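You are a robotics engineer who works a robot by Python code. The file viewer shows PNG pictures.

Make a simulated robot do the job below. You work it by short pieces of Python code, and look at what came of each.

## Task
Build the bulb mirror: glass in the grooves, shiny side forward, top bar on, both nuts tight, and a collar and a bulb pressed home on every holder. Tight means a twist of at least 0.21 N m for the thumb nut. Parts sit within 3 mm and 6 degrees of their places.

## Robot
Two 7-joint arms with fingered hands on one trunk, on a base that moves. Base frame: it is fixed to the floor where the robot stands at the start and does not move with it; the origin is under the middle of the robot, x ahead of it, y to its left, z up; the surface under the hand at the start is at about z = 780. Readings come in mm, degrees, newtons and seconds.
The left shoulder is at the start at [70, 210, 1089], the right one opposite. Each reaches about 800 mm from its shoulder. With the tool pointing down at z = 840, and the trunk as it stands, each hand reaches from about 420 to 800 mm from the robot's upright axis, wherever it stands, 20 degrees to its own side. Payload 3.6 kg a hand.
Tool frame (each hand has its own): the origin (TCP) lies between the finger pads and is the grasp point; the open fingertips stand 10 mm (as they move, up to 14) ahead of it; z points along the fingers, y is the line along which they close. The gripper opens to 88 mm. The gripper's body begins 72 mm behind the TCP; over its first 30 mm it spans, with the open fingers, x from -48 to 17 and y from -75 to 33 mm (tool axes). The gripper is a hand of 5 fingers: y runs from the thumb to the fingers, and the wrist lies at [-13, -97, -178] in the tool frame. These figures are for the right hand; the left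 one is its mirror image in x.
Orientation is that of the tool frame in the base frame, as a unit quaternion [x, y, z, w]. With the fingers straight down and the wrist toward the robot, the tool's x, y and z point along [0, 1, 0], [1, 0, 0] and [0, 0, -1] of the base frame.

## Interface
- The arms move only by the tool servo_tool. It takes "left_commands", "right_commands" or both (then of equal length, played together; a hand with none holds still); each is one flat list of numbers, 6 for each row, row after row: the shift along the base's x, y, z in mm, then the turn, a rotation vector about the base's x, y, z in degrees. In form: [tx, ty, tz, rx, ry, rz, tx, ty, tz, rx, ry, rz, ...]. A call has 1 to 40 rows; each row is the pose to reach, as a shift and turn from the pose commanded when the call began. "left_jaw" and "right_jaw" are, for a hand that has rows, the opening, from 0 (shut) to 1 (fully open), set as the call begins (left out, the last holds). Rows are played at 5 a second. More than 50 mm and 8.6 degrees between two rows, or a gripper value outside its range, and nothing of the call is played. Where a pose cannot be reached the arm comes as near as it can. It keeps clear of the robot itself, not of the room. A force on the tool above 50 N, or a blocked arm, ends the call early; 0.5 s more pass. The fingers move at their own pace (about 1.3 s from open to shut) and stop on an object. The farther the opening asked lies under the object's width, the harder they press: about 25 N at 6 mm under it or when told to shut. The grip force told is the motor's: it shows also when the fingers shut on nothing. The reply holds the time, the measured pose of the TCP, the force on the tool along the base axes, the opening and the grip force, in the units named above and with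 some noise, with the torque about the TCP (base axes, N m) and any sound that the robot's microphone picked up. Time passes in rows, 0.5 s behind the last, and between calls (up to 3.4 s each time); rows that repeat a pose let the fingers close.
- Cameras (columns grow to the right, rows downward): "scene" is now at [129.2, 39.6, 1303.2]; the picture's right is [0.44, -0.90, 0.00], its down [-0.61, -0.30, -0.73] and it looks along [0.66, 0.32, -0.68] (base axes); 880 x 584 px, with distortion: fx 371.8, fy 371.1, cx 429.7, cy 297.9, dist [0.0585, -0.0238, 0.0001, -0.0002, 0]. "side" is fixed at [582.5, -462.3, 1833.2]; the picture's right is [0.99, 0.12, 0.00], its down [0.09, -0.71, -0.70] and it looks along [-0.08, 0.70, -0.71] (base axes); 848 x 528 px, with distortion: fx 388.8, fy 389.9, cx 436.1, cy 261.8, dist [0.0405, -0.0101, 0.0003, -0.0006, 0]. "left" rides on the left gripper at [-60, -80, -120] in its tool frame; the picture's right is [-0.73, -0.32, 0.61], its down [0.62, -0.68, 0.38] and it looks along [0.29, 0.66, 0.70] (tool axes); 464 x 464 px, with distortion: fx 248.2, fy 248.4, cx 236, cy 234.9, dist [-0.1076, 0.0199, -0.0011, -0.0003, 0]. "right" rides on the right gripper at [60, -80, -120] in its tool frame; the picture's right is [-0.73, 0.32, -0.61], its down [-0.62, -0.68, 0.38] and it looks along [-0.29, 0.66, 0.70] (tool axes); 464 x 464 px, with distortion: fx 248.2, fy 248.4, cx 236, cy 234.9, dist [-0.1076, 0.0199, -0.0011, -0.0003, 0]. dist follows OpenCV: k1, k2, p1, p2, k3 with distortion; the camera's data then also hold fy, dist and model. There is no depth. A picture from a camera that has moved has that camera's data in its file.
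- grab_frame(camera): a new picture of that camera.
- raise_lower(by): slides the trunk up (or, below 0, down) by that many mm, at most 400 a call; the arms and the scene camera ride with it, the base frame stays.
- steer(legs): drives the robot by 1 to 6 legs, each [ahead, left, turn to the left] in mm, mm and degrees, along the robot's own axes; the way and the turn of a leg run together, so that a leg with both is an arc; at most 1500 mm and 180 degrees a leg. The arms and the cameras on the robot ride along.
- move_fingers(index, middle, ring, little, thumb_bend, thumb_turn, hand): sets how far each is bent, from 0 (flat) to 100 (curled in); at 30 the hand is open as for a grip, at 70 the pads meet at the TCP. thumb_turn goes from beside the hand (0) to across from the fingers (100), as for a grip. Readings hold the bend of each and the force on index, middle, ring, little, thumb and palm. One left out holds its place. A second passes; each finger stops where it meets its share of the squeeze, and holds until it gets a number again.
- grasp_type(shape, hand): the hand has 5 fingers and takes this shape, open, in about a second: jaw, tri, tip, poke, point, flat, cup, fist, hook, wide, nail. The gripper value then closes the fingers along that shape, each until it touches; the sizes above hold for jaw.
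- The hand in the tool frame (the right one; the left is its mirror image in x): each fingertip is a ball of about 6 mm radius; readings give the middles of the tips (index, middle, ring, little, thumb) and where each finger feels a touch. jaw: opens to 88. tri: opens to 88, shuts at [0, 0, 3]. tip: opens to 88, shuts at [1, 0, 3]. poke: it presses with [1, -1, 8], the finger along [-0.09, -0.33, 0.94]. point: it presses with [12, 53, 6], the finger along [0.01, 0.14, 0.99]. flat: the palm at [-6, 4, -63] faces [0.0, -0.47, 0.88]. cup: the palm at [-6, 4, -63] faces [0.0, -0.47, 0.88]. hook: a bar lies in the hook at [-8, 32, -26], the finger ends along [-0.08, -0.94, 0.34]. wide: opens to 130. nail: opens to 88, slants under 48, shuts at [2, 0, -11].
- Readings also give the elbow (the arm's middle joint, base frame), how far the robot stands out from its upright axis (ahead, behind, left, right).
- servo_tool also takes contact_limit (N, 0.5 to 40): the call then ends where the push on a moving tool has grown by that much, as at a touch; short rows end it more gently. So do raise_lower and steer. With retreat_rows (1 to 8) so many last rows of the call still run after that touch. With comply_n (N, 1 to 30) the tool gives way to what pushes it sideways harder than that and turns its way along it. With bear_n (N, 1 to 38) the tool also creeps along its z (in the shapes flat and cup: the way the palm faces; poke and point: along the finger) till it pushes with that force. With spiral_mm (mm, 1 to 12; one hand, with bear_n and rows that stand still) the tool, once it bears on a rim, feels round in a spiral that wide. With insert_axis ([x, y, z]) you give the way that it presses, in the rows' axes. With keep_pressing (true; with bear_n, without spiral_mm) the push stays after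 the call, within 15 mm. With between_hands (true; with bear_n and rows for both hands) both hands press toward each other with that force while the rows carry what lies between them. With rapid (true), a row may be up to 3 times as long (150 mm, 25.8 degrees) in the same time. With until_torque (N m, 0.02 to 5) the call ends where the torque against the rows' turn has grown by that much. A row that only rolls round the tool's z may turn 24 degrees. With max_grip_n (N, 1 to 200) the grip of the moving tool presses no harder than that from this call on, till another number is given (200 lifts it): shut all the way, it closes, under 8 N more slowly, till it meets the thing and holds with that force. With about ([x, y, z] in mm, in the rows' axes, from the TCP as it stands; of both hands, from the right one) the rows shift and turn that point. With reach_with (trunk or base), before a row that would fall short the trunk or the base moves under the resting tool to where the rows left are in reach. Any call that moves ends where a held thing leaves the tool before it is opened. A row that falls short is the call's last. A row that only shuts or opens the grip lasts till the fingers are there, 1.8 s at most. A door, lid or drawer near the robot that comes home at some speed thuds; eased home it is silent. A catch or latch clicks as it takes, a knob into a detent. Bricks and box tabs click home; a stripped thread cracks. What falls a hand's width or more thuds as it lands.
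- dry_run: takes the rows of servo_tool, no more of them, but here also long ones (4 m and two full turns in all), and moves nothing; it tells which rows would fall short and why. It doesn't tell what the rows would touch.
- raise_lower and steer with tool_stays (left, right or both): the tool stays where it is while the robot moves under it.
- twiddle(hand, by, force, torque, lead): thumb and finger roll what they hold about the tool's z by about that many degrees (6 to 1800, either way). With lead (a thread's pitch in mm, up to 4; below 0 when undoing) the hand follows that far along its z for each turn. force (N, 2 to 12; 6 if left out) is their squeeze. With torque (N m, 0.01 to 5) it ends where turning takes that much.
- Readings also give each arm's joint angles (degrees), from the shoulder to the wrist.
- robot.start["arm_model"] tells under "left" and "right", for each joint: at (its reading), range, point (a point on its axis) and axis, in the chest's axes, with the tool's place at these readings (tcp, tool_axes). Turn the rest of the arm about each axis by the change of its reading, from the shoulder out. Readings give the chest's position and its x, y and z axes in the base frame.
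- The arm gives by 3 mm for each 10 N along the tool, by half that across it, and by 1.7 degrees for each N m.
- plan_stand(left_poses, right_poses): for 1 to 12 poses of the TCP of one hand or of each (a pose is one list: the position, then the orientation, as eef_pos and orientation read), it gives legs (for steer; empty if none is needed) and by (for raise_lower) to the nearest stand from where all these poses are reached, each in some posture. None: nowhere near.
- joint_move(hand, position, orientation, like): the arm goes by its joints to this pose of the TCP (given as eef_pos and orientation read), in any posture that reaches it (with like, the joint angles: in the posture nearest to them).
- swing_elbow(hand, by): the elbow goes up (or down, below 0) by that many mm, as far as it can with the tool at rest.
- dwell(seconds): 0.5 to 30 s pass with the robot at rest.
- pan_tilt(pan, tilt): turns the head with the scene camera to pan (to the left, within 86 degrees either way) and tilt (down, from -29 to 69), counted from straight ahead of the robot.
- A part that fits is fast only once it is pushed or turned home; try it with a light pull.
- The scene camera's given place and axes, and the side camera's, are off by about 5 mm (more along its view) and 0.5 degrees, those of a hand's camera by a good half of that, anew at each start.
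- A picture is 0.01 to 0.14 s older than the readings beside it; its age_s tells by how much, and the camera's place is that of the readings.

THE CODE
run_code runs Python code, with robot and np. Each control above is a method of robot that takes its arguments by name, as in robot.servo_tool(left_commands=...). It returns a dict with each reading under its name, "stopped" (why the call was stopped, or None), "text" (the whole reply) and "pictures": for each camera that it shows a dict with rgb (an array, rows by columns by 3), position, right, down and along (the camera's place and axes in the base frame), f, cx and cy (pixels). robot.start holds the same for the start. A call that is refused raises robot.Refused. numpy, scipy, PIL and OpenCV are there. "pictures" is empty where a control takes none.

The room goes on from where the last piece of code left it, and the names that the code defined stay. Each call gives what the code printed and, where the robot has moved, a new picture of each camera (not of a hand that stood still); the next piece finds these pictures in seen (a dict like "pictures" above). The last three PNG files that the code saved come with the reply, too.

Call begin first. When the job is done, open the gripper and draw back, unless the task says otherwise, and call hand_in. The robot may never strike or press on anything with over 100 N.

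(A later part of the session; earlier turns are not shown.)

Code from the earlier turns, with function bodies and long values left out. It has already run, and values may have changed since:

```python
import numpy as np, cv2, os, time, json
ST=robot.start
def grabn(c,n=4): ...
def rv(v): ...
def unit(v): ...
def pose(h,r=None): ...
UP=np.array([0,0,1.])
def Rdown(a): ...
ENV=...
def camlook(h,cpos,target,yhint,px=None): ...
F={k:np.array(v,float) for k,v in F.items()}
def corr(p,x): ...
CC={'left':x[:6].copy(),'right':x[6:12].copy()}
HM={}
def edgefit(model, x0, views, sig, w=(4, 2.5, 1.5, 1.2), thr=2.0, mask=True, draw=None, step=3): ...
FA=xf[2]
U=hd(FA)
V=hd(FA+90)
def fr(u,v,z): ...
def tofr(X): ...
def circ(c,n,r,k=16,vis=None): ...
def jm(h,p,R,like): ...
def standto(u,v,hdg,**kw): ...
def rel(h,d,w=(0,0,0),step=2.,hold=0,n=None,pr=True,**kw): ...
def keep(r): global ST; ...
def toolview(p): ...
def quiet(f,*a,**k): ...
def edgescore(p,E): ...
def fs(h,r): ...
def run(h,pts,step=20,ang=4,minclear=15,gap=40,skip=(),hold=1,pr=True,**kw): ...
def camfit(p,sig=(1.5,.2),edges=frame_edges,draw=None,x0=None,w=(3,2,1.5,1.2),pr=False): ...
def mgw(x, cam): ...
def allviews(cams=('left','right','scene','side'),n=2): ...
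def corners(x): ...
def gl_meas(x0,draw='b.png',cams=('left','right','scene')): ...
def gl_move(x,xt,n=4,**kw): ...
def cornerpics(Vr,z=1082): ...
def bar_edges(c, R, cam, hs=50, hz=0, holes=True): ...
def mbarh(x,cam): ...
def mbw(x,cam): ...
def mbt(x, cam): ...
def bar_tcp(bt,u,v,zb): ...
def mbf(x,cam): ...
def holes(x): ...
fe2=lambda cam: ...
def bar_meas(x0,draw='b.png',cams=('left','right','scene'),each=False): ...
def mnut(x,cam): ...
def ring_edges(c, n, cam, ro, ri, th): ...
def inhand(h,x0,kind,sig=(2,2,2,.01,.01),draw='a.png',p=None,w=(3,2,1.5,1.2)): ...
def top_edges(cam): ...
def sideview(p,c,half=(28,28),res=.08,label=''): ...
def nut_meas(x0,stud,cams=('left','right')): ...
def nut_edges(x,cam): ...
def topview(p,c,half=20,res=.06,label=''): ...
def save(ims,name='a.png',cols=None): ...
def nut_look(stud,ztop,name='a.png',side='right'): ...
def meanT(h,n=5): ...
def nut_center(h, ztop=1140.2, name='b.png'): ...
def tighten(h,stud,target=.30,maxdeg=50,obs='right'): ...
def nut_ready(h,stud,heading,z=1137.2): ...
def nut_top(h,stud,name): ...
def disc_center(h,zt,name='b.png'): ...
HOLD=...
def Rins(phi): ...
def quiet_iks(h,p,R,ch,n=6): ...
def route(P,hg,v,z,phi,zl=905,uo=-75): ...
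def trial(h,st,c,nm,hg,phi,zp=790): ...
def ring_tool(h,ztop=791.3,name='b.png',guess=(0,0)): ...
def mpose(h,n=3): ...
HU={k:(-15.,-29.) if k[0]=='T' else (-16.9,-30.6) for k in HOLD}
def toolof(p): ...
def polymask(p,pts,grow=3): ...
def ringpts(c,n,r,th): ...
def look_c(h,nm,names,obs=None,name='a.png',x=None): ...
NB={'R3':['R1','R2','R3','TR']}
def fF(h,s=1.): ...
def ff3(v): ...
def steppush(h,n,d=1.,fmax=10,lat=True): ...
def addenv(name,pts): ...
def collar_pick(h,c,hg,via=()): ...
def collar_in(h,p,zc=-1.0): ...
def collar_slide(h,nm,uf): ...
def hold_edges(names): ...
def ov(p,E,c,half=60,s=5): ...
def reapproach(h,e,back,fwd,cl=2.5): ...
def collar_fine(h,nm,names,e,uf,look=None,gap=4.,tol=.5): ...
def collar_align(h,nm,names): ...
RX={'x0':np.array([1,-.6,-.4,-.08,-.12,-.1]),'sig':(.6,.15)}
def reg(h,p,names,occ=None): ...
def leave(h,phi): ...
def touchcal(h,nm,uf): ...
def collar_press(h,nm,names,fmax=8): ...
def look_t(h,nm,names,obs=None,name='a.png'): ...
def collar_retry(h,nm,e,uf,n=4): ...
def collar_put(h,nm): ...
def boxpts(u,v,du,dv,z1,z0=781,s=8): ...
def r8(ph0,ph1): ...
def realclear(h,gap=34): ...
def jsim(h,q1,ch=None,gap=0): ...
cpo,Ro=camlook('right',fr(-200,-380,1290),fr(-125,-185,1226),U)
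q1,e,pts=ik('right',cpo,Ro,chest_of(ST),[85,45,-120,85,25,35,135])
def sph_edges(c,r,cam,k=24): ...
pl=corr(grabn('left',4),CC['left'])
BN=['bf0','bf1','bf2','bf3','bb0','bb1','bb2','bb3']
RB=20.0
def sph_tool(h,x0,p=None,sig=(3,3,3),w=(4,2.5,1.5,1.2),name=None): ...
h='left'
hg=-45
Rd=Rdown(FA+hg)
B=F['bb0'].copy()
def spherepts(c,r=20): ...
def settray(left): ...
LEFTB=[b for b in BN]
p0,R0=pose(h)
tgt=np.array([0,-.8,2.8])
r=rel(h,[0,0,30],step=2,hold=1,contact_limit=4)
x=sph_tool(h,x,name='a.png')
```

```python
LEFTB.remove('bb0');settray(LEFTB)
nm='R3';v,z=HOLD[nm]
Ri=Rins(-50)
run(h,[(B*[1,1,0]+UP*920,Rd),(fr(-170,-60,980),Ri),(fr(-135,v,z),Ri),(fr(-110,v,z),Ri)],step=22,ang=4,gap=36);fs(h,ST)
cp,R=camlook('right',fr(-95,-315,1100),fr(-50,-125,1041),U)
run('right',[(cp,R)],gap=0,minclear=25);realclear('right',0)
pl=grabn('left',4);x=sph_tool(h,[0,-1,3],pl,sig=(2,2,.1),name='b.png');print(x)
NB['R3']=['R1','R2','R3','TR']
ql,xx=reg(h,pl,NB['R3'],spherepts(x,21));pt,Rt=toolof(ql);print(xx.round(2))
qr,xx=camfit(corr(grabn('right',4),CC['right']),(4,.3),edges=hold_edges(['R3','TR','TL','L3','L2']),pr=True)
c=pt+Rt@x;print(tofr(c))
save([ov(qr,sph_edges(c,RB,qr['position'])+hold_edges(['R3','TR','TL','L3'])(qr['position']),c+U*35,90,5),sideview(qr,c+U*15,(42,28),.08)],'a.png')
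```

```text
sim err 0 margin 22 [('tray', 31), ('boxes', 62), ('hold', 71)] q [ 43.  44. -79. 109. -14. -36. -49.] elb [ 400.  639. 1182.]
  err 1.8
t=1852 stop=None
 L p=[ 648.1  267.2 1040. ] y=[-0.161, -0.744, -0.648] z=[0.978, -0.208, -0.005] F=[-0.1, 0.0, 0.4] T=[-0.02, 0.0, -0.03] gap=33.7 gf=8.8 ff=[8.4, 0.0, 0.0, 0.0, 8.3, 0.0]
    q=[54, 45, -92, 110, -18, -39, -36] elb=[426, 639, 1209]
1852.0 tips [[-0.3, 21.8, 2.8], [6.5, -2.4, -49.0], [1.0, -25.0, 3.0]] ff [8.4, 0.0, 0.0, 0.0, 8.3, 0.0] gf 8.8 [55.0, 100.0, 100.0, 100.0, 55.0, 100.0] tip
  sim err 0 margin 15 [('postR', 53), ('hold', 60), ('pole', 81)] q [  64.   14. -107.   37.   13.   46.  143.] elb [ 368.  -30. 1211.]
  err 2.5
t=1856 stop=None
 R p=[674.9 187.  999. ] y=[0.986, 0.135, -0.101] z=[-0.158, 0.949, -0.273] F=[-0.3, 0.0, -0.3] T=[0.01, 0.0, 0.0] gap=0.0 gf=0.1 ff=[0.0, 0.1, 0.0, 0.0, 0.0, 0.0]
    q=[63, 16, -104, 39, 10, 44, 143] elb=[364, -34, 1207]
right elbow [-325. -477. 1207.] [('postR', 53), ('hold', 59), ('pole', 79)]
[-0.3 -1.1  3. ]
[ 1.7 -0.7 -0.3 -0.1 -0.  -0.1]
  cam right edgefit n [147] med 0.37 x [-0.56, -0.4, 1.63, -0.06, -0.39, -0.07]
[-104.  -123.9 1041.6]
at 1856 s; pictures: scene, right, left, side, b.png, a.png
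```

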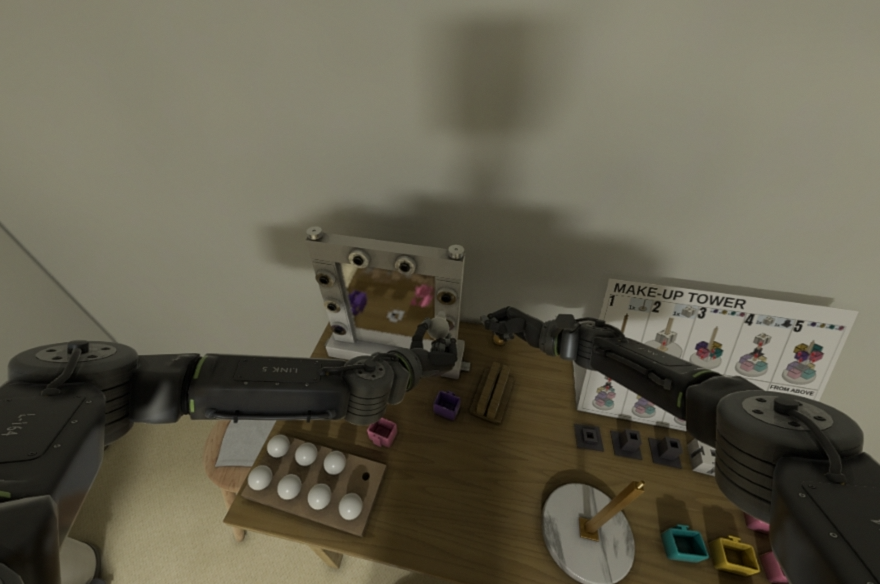

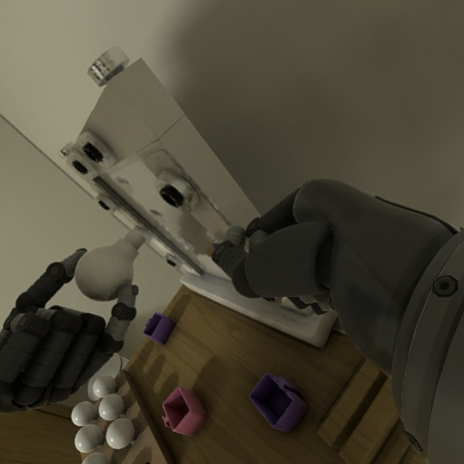

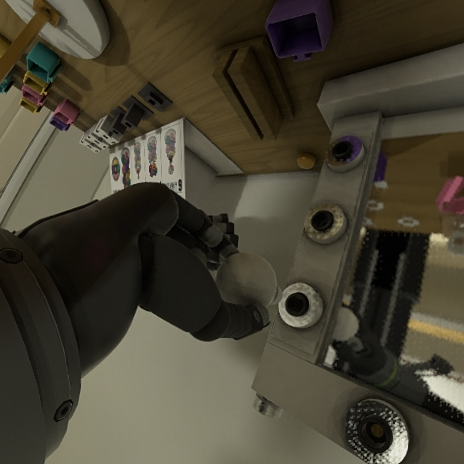

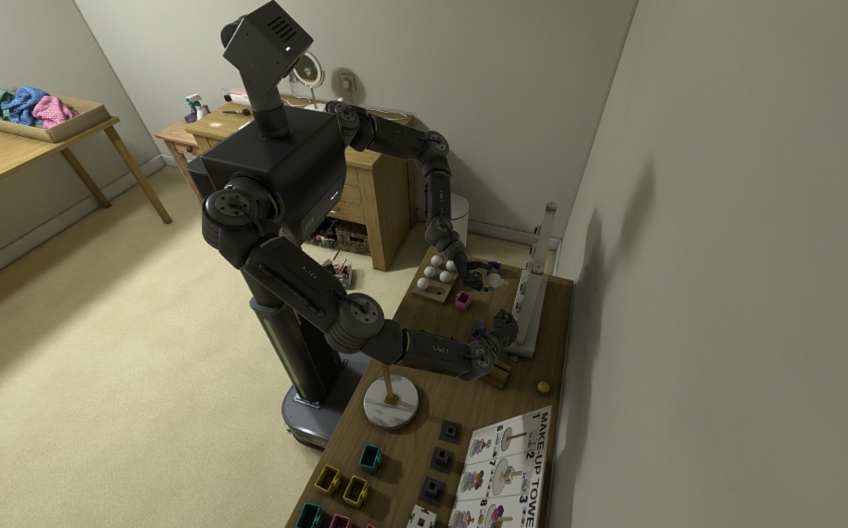

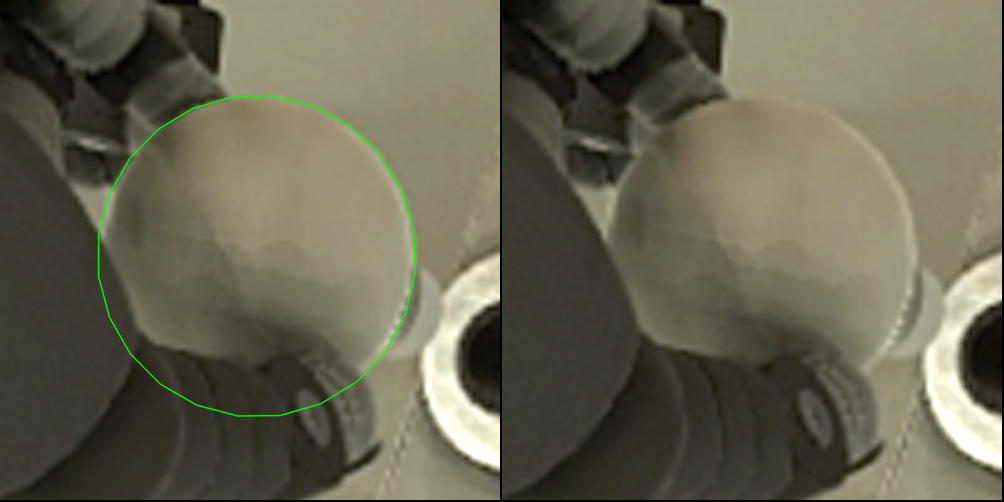

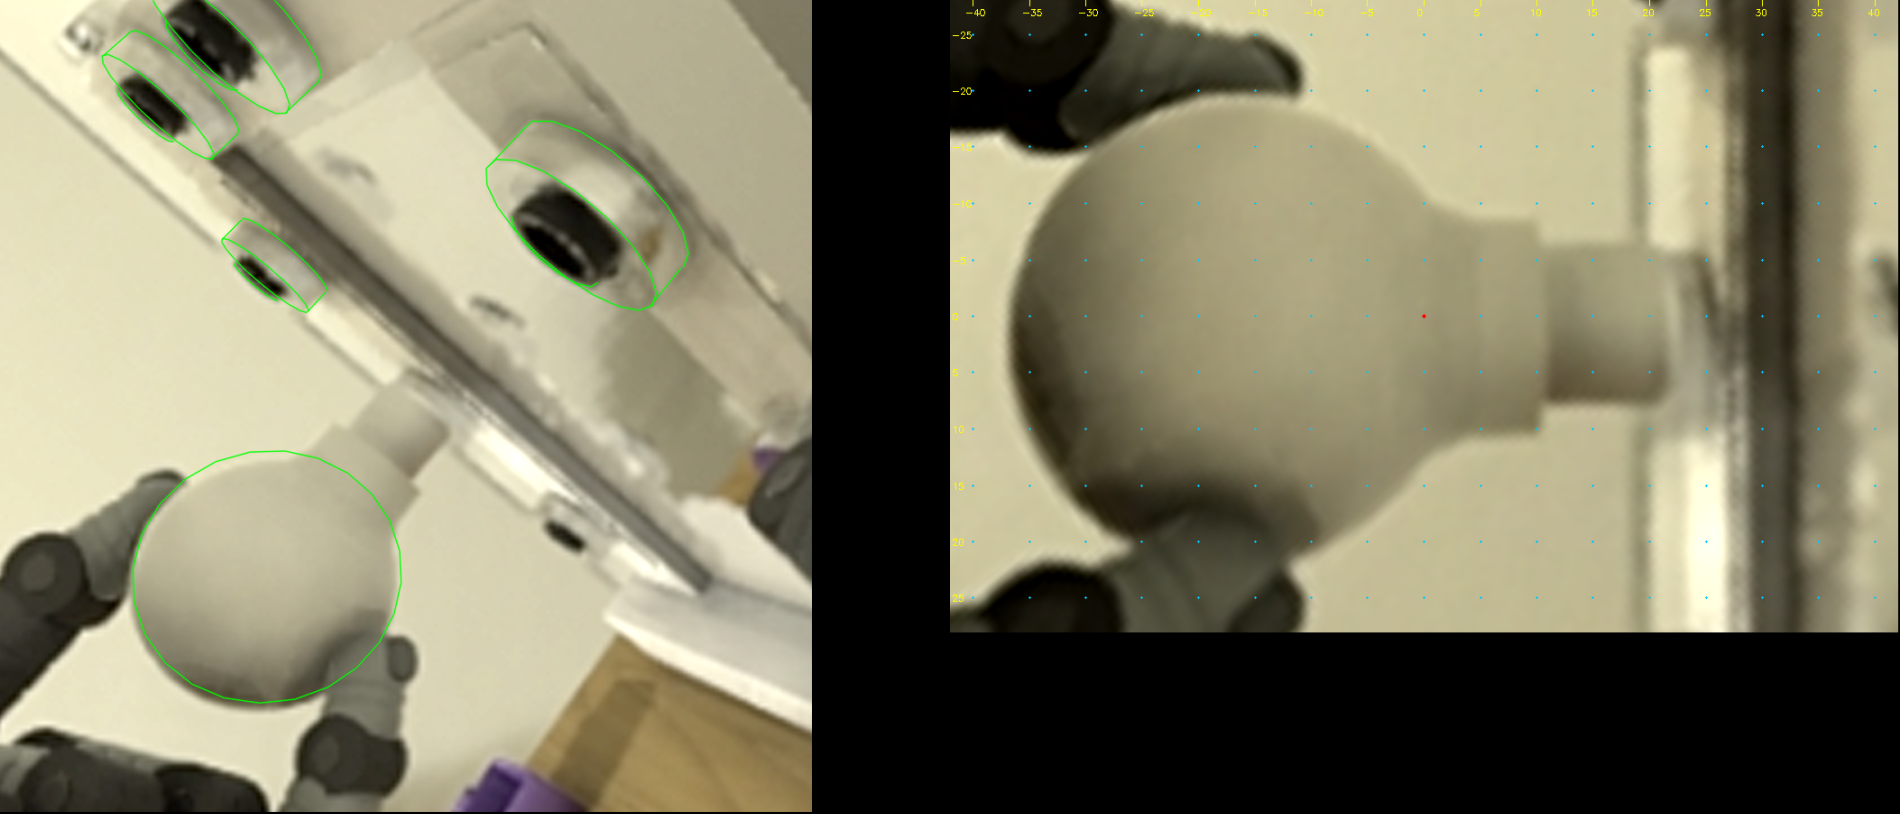

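```python
BP=dict(rn=9.0,ln=26.,rs=6.9,ls=38.)
def bulb_edges(c,a,cam,bp=None):
    bp=bp or BP;E=[]
    def hid(X):
        d=unit(X-cam);t=(c-cam)@d;return t<np.linalg.norm(X-cam) and np.linalg.norm(cam+d*t-c)<RB+.9
    w=cam-c;front=unit(w)@a>-.15
    for A,B_,v_ in sph_edges(c,RB,cam,28):
        m=unit((A+B_)/2-c);ap=unit(a-unit(w)*(a@unit(w)));E.append((A,B_,m@ap<.8))
    wp=w-a*(w@a);s=unit(np.cross(a,wp))
    for r,l0,l1 in ((bp['rn'],20,bp['ln']),(bp['rs'],bp['ln']+1,bp['ls'])):
        for sg in (1,-1):
            for t0,t1 in zip(np.linspace(l0,l1,4)[:-1],np.linspace(l0,l1,4)[1:]):
                A,B_=c+a*t0+s*r*sg,c+a*t1+s*r*sg;E.append((A,B_,not hid((A+B_)/2)))
        e1=unit(np.cross([0.3,1,0.2],a));e2=np.cross(a,e1);th=np.linspace(0,2*np.pi,21);D=np.outer(np.cos(th),e1)+np.outer(np.sin(th),e2);Pp=c+a*l1+D*r*1.008
        for i in range(20):
            d=unit(D[i]+D[i+1]);near=d@(cam-c-a*l1)>r;face=(cam-c-a*l1)@a>0
            vis=(near or (face and l1==bp['ls'])) and not hid((Pp[i]+Pp[i+1])/2);E.append((Pp[i],Pp[i+1],vis))
    return E
def axis(tv,tz): return unit(U+V*np.tan(np.radians(tv))+UP*np.tan(np.radians(tz)))
ql0=dict(ql);ql0['mask']=np.zeros((464,464),np.uint8);qr0=dict(qr);qr0['mask']=np.zeros((464,464),np.uint8)
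m=lambda x,cam: bulb_edges(fr(*x[:3]),axis(x[3],x[4]),cam,dict(rn=x[5],ln=x[6],rs=x[7],ls=x[8]))
x=edgefit(m,np.r_[tofr(c),0,0,9,26,6.9,38],[qr0],[2,.3,2,.5,3,.5,1,.5,1],w=(2.5,1.5,1.2),step=1.5,thr=1)
save([ov(w_,m(x,w_['position']),c+U*15,50,9) for w_ in (ql0,qr0)],'a.png')
```

```text
edgefit n [77] med 0.15 x [-105.36, -123.56, 1041.12, -0.01, -1.17, 9.15, 26.24, 6.84, 40.52]
at 1856 s; pictures: a.png
```

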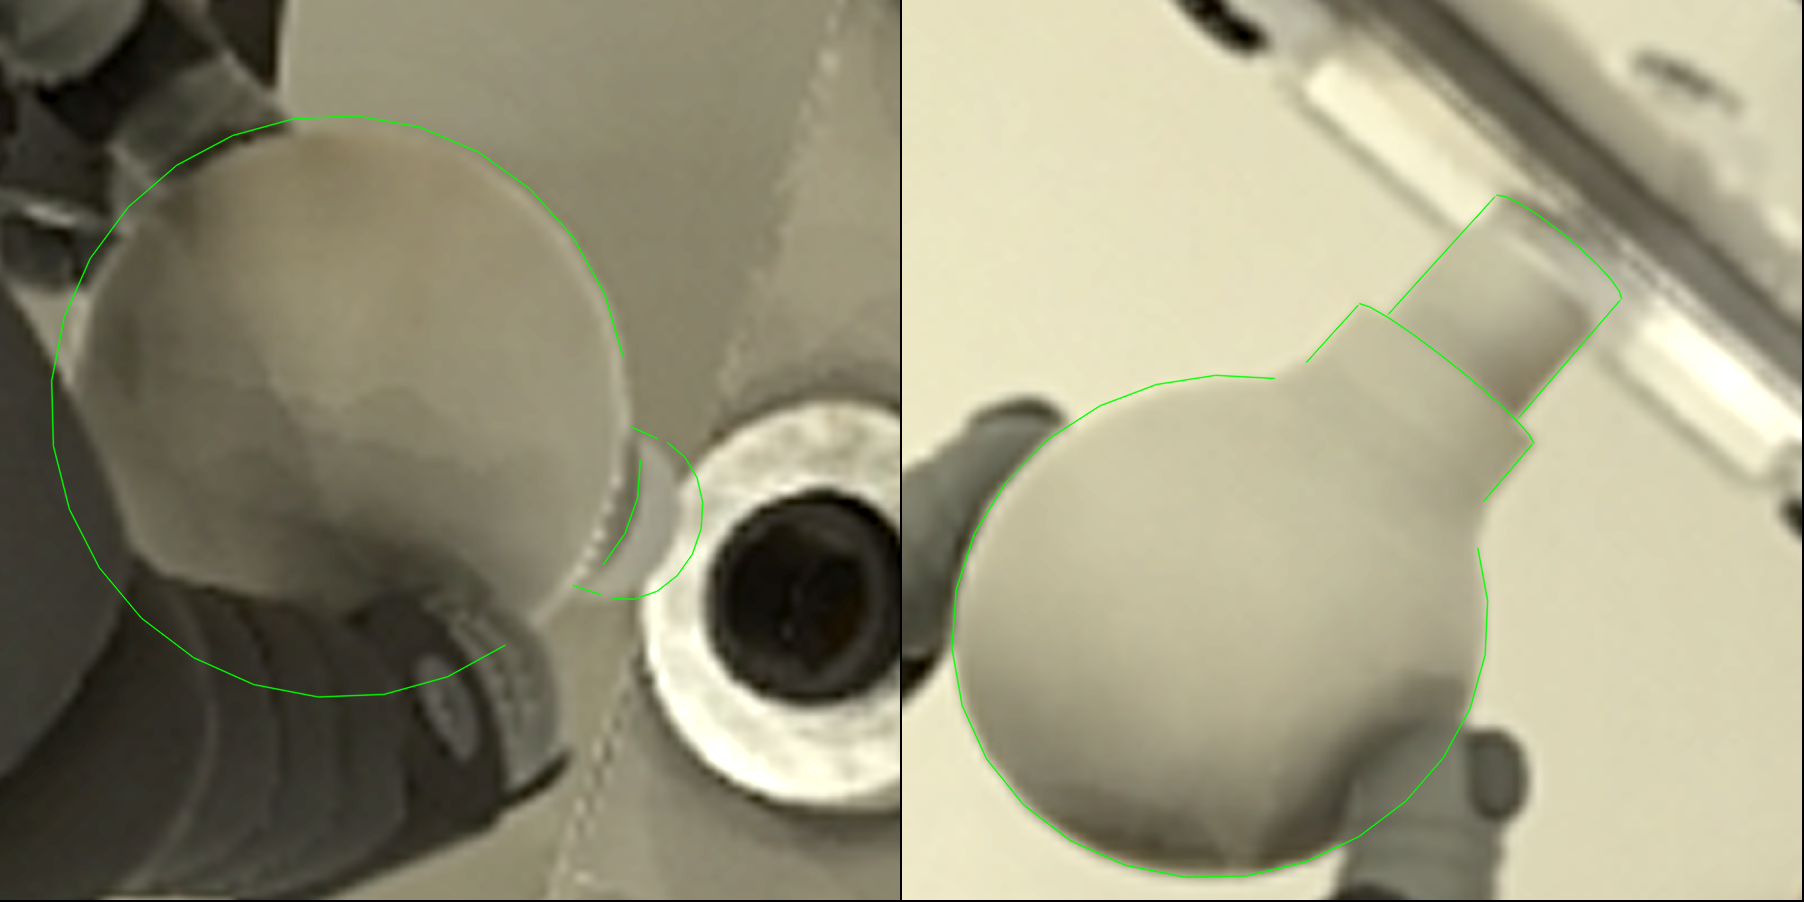

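```python
rel(h,-U*25,step=5,hold=2,pr=False)
def views2(h,nm,xs,obsn):
    pl=grabn(h,4);ql,xx=reg(h,pl,NB[nm],np.vstack([spherepts(xs,21),ringpts(xs+[0,0,38],np.array([0,0,1.]),8,10)]));pt,Rt=toolof(ql)
    qr,xr=camfit(corr(grabn('right',4),CC['right']),(4,.3),edges=hold_edges(obsn))
    for q in (ql,qr): q['mask']=np.zeros((464,464),np.uint8)
    return ql,qr,pt,Rt
xs=np.array([-.3,-1.1,3.]);ql,qr,pt,Rt=views2(h,nm,xs,['R3','TR','TL','L3','L2']);c=pt+Rt@xs
x=edgefit(m,np.r_[tofr(c),0,-1,9.15,26.2,6.85,37.5],[qr],[2,.3,2,.3,3,.5,1,.5,1],w=(2.5,1.5,1.2),step=1.5,thr=1)
print(tofr(c))
# the left view alone, in the tool frame
qt=toolview(ql);qt['mask']=np.zeros((464,464),np.uint8)
mt=lambda y,cam: bulb_edges(np.array(y[:3]),rv([y[3],y[4],0])@[0,0,1.],cam)
BP.update(rn=x[5],ln=x[6],rs=x[7],ls=x[8])
y=edgefit(mt,np.r_[xs,0,0],[qt],[2,2,.1,3,3],w=(2.5,1.5,1.2),step=1.2,thr=.7);a=Rt@rv([y[3],y[4],0])@[0,0,1.];print('tilt',np.degrees(a@V),np.degrees(a[2]))
save([ov(qt,mt(y,qt['position']),y[:3]+[0,0,12],48,6),ov(qt,[],y[:3]+[0,0,12],48,6),ov(qr,m(x,qr['position']),c+U*12,48,6)],'a.png')
```

```text
edgefit n [76] med 0.09 x [-131.36, -124.62, 1040.93, 0.05, -0.87, 9.38, 26.42, 6.92, 38.21]
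[-129.5 -124.6 1041. ]
edgefit n [65] med 0.16 x [0.02, -0.94, 3.04, -1.15, 0.5]
tilt -1.4862133630819765 -0.672280717467271
at 1859 s; pictures: scene, left, side, a.png
```

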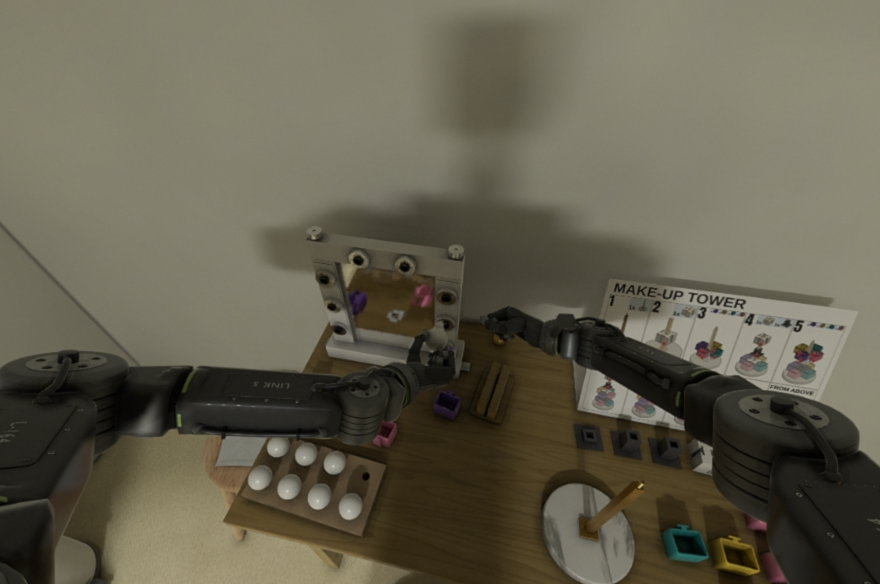

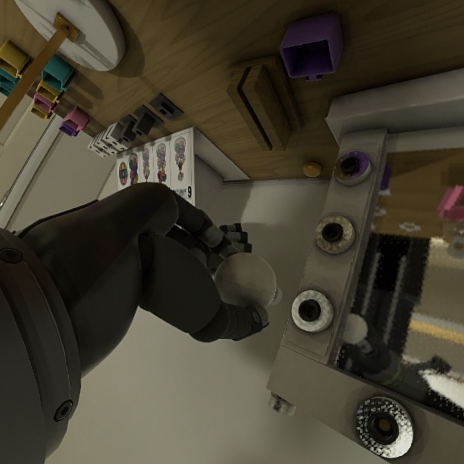

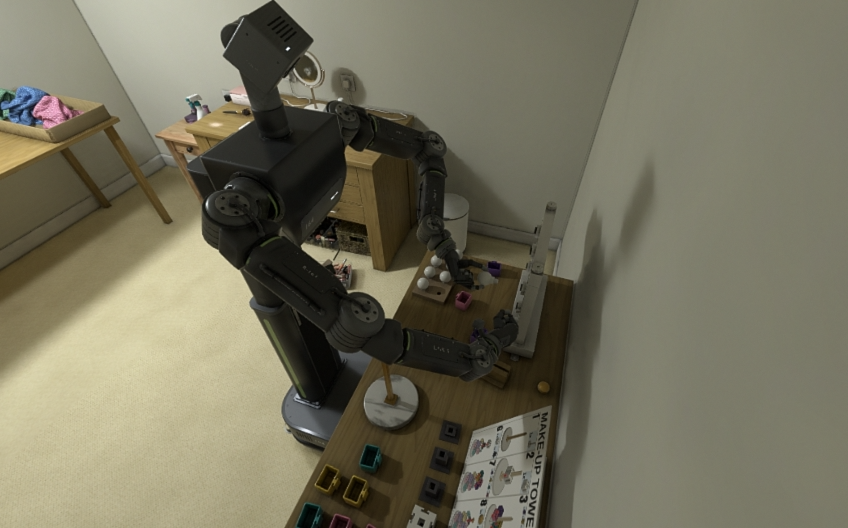

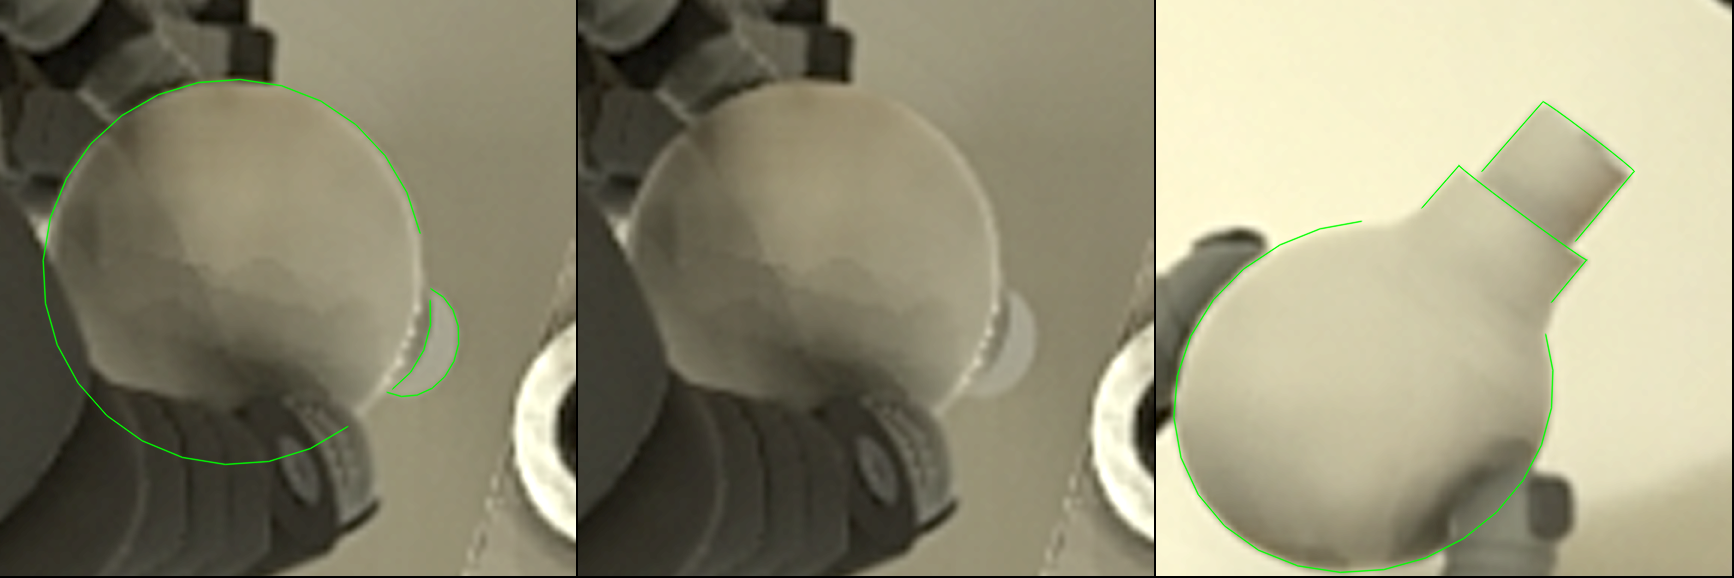

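```python
BP.update(rn=9.4,ln=26.2,rs=7.0,ls=38.1)
BH={'y':np.r_[-.5,-1.5,2.2,y[3],y[4]]}
def bulb_in(h,p,y0=None,sig=(1.5,1.5,.05,2,2),w=(2,1.5,1.2)):
    qt=toolview(p);qt['mask']=np.zeros((464,464),np.uint8);y0=BH['y'] if y0 is None else y0
    y=quiet(edgefit,mt,y0,[qt],sig,w=w,step=1.2,thr=.7)[0];return y
def bax(y): return rv([y[3],y[4],0])@[0,0,1.]
def look_b(h,nm,names,obs=None,name='a.png',touch=False,upd=True):
    p=grabn(h,4);y=bulb_in(h,p);a=bax(y)
    occ=np.vstack([spherepts(y[:3],20.5)*1,2*y[:3]-spherepts(y[:3],20.5)])
    q=corr(p,CC[h]);tv=toolview(p);q['mask']=HM[h]|polymask(tv,occ,2).astype(HM[h].dtype)|polymask(tv,ringpts(y[:3]+a*38,a,7.2,14),2).astype(HM[h].dtype)
    q,xx=camfit(q,RX['sig'],edges=hold_edges(names),x0=RX['x0']);pt,Rt=toolof(q)
    tip=pt+Rt@(y[:3]+a*BP['ls']);aw=Rt@a;c=pt+Rt@y[:3];t=tofr(tip);ray_=tip-q['position'];ray_/=ray_@U
    if touch:
        d=HU[nm][1]-t[0];tip=tip+ray_*d;c=c+ray_*d;t=tofr(tip);print('  depth corr %.1f'%d)
        if upd and abs(d)<4: y=y.copy();y[:3]+=Rt.T@ray_*d
    if upd: BH['y']=y
    e=np.array(HOLD[nm])-t[1:]
    print(' bulb',y.round(1).tolist(),'reg',xx[:3].round(1).tolist(),'tip u %.1f need dv %.2f dz %.2f'%(t[0],*e),'tilt v %.1f z %.1f'%(np.degrees(aw@V),np.degrees(aw[2])))
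    vs=[q]
    if obs: vs.append(camfit(corr(grabn('right',3),CC['right']),(4,.3),edges=hold_edges(obs))[0])
    ims=[]
    for w_ in vs:
        E=hold_edges([nm])(w_['position'])+circ(fr(HU[nm][1],*HOLD[nm]),-U,9.6,20)+bulb_edges(c,aw,w_['position'])
        ims+=[ov(w_,E,fr(-36,*HOLD[nm]),30,7),ov(w_,[],fr(-36,*HOLD[nm]),30,7)]
    save(ims,name);return e,t[0],y
OB=['R3','TR','TL','L3','L2']
e,uf,y=look_b(h,nm,NB[nm],None,'b.png')
rel(h,U*(-46-uf)+V*e[0]+UP*e[1],step=6,hold=2,contact_limit=3,pr=False)
e,uf,y=look_b(h,nm,NB[nm],OB,'b.png')
reapproach(h,e,0,-35-uf)
e,uf,y=look_b(h,nm,NB[nm],OB,'a.png')
```

```text
bulb [-0.3, -1.6, 2.2, -1.7, 0.6] reg [1.9, -0.8, -1.0] tip u -92.2 need dv 0.61 dz 0.45 tilt v -2.0 z -0.9
 bulb [-0.8, -2.2, 2.2, -2.5, 0.3] reg [1.4, -0.8, -0.3] tip u -46.6 need dv 0.12 dz -1.06 tilt v -2.3 z -1.6
 bulb [-0.6, -2.5, 2.2, -3.1, 0.7] reg [1.2, -0.8, -0.3] tip u -35.3 need dv -0.18 dz -0.59 tilt v -3.0 z -1.7
at 1864 s; pictures: scene, left, side, b.png, a.png
```

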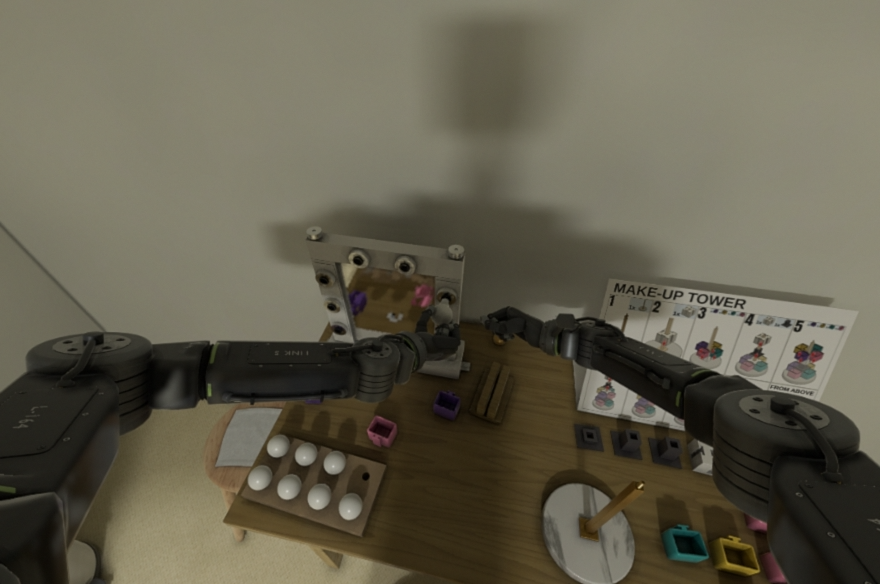

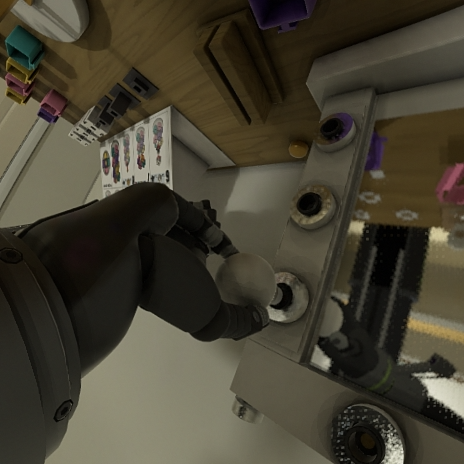

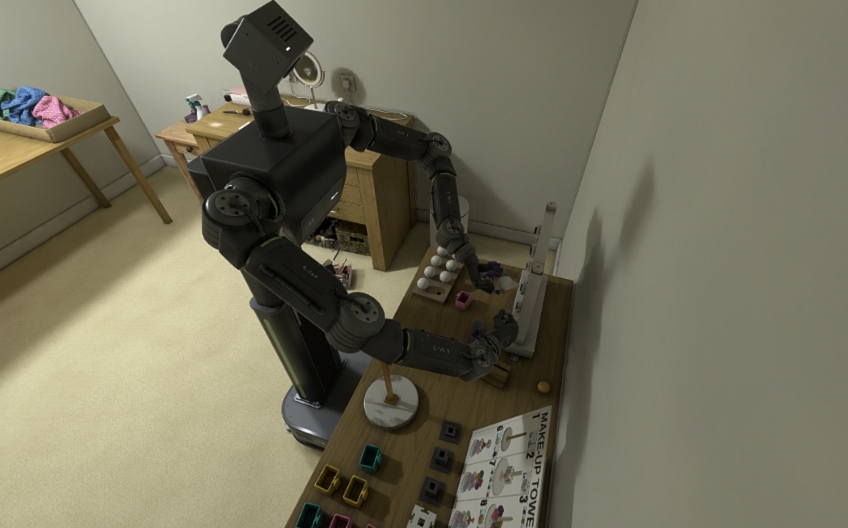

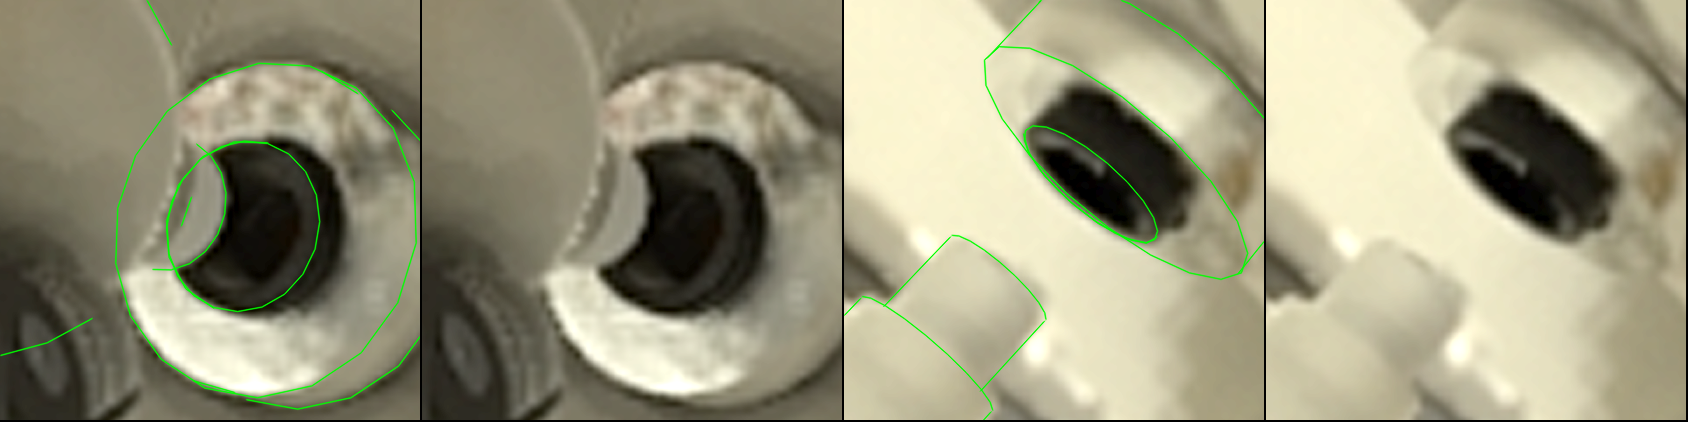

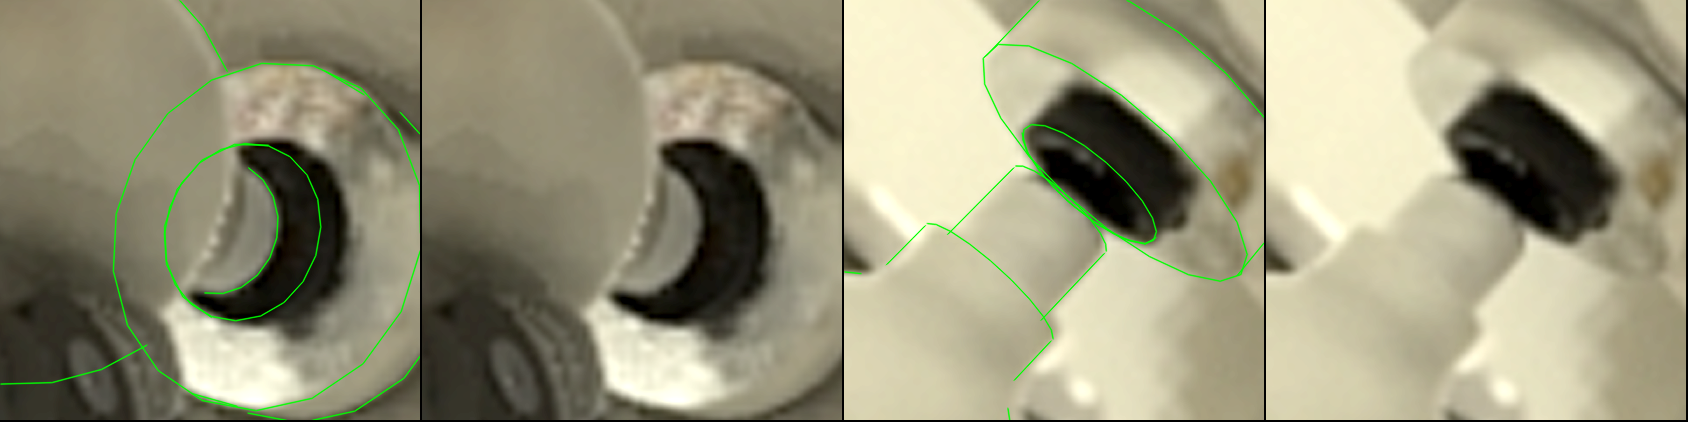

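```python
rel(h,V*-.9+UP*-.3+U*1,n=2,hold=1,pr=False)
e,uf,y=look_b(h,nm,NB[nm],OB,'b.png')
r=rel(h,U*10,step=.5,contact_limit=1.5,pr=False);print(r['stopped'],ff3(r[h+'_contact_force']),fF(h));fs(h,ST)
e,uf,y=look_b(h,nm,NB[nm],OB,'a.png')
```

```text
bulb [-0.7, -2.6, 2.2, -3.2, 0.9] reg [1.5, -1.4, 0.2] tip u -35.3 need dv 0.52 dz 0.10 tilt v -3.3 z -1.6
None [-0.3  0.4 -0.5] [-0.5 -0.2 -0.3]
1869.6 tips [[-0.3, 21.8, 2.8], [6.5, -2.4, -49.0], [-0.2, -25.5, 1.5]] ff [9.3, 0.0, 0.0, 0.1, 8.8, 0.0] gf 9.0 [55.0, 100.0, 100.0, 100.0, 55.0, 100.0] tip
 bulb [-0.6, -2.2, 2.2, -2.6, 3.6] reg [1.2, -1.4, 0.4] tip u -25.4 need dv 0.71 dz -1.88 tilt v -4.5 z 0.9
at 1870 s; pictures: scene, left, side, b.png, a.png
```

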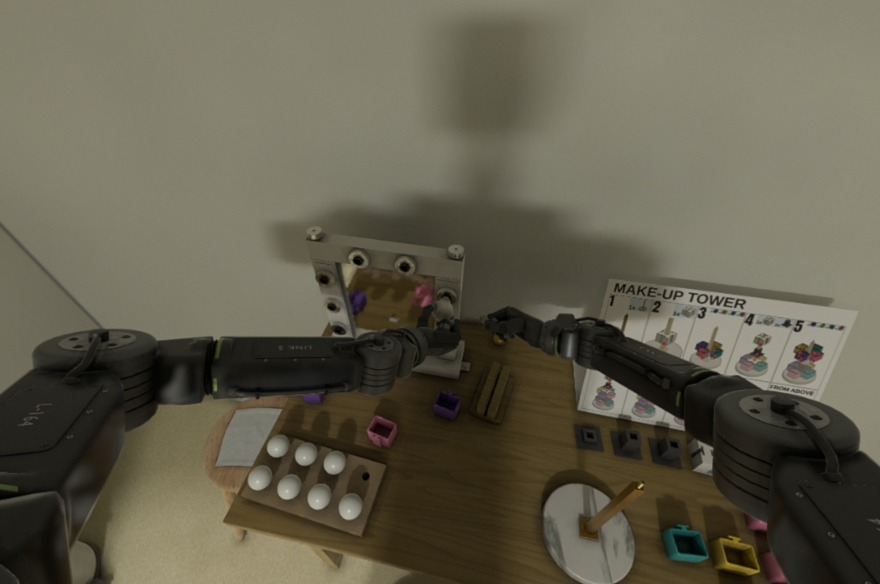

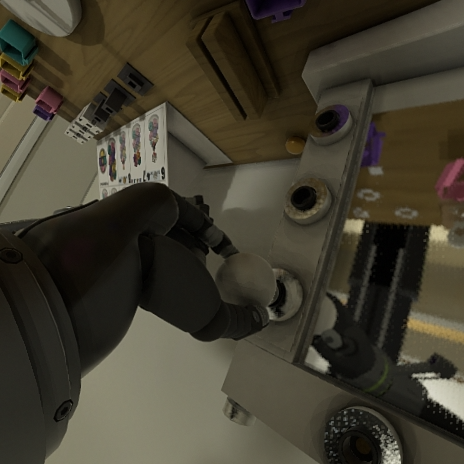

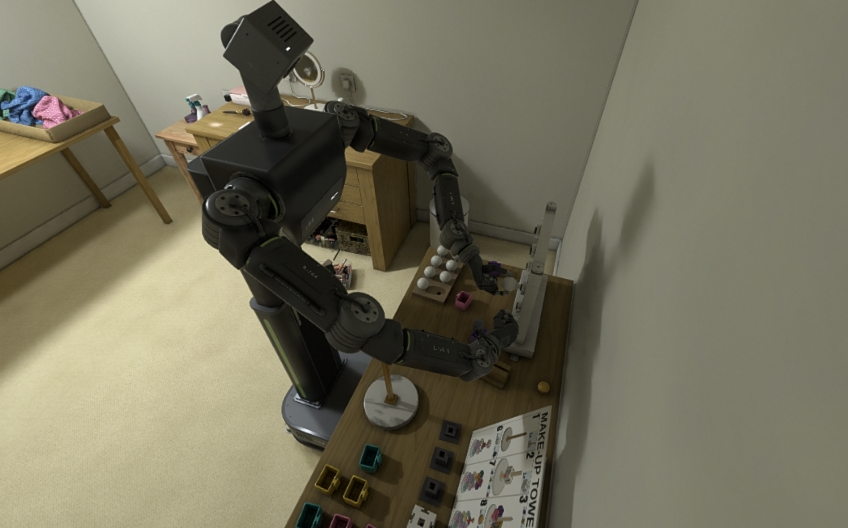

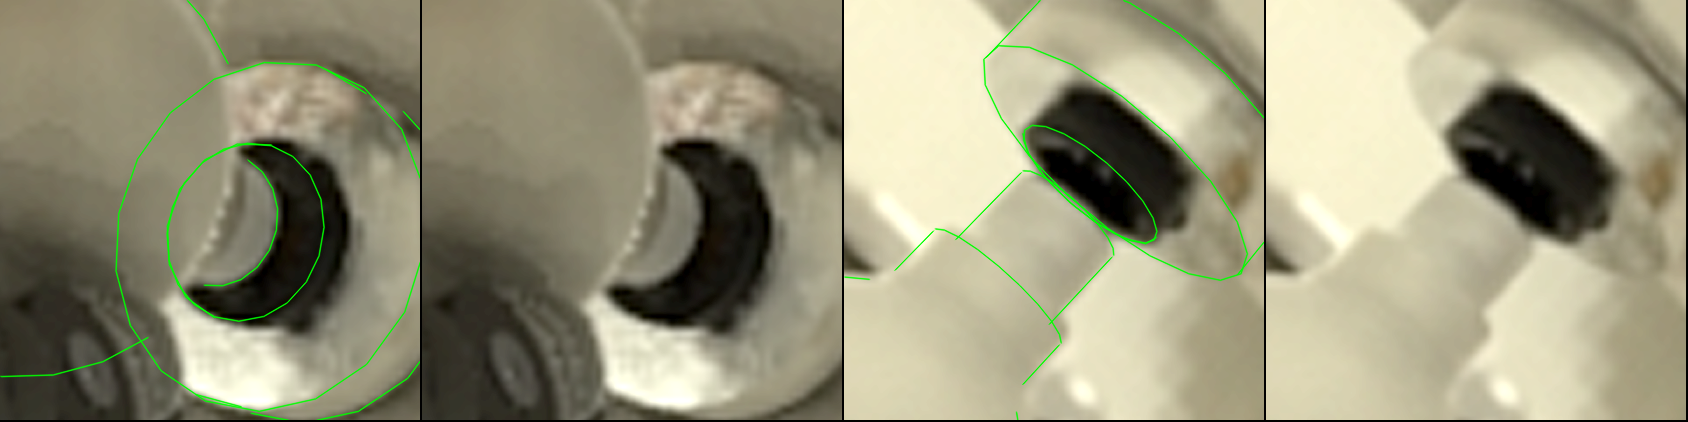

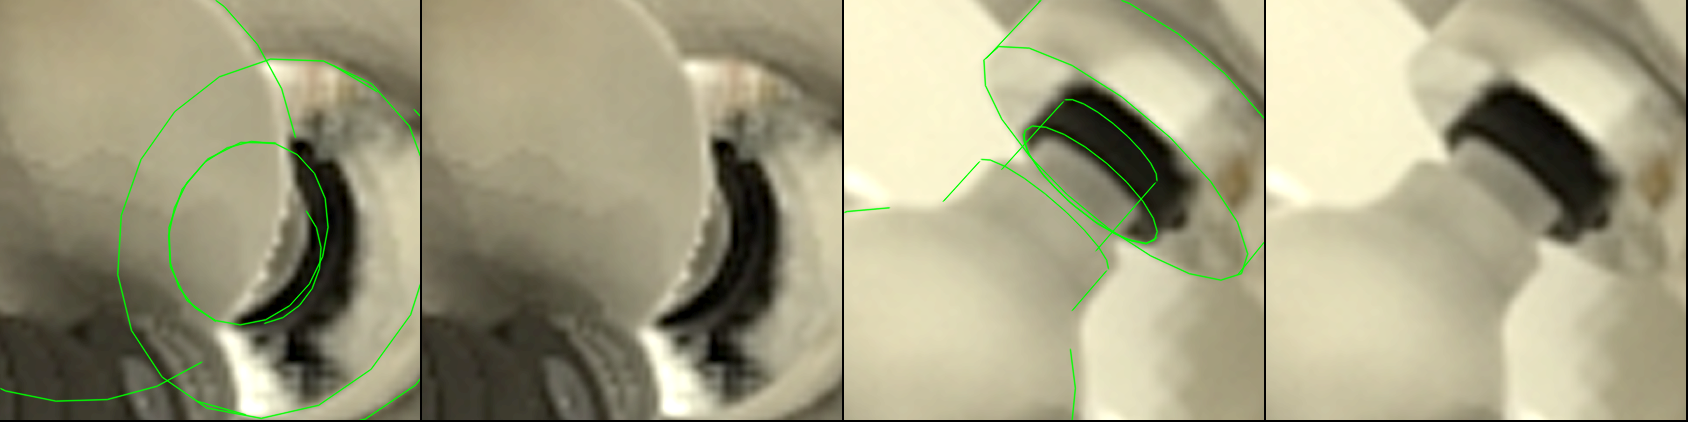

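```python
steppush(h,16,1.,11)
e,uf,y=look_b(h,nm,NB[nm],OB,'a.png',upd=False)
```

```text
[ -65.4 -123.8 1038.2] F [ 0.  -0.7 -0.5] T [-0.02, 0.02, 0.02] [-0.3, 21.8, 2.8] [-0.2, -25.5, 1.5] 8.9 8.9 None
[ -64.6 -124.3 1039.6] F [-0.  -0.5  0.1] T [-0.04, 0.01, -0.03] [-0.3, 21.8, 2.8] [-0.2, -25.5, 1.5] 8.9 8.9 None
[ -62.8 -124.9 1037.9] F [-0.1  0.7  0.1] T [-0.01, 0.01, 0.03] [-0.3, 21.8, 2.8] [-1.1, -24.6, 2.0] 8.8 8.7 None
[ -62.8 -124.8 1038.4] F [-0.9 -0.6 -0.2] T [0.0, -0.03, 0.0] [-0.3, 21.8, 2.8] [-1.1, -24.6, 2.0] 8.9 8.6 None
[ -61.  -124.3 1037.7] F [ 0.   0.2 -0.2] T [-0.03, -0.02, 0.0] [-0.3, 21.8, 2.8] [-1.1, -24.6, 2.0] 8.7 8.7 None
[ -60.6 -123.8 1037.3] F [-1.  -0.   0.3] T [-0.03, -0.01, -0.03] [-0.3, 21.8, 2.8] [0.4, -24.5, 2.4] 8.7 8.9 None
  >> heard: snap
[ -60.9 -124.4 1038.7] F [-2.7  1.1  0. ] T [-0.03, -0.02, 0.0] [-0.3, 21.8, 2.8] [0.4, -24.5, 2.4] 8.7 9.2 None
[ -60.9 -124.8 1038.8] F [-3.7 -0.1 -0.2] T [-0.03, 0.01, 0.01] [-0.3, 21.8, 2.8] [0.4, -24.5, 2.4] 9.2 9.3 None
[ -60.5 -124.3 1039.6] F [-5.3  0.2 -0.5] T [-0.01, -0.01, -0.02] [-0.3, 21.8, 2.8] [0.4, -24.5, 2.4] 9.0 9.5 None
[ -60.2 -124.4 1039.6] F [-6.9  0.2 -0.1] T [-0.05, -0.01, -0.01] [-0.3, 21.8, 2.8] [0.4, -24.5, 2.4] 9.0 9.7 None
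[ -59.9 -124.4 1039.8] F [-8.6  1.1 -1.3] T [0.02, -0.04, 0.02] [-0.3, 21.8, 2.8] [0.4, -24.5, 2.4] 9.6 9.7 None
[ -60.7 -125.2 1039.6] F [-10.1   0.3  -1.2] T [0.0, -0.01, 0.02] [-0.3, 21.8, 2.8] [0.4, -24.5, 2.4] 9.7 9.8 None
[ -60.3 -125.2 1039.4] F [-11.1   0.4  -0.7] T [-0.01, -0.02, 0.03] [-0.3, 21.8, 2.8] [0.4, -24.5, 2.4] 9.4 9.9 None
 bulb [0.2, -0.2, 2.2, 0.3, 1.7] reg [1.7, -1.2, -0.3] tip u -16.5 need dv 1.97 dz -0.03 tilt v -1.2 z 1.0
at 1879 s; pictures: scene, left, side, a.png
```

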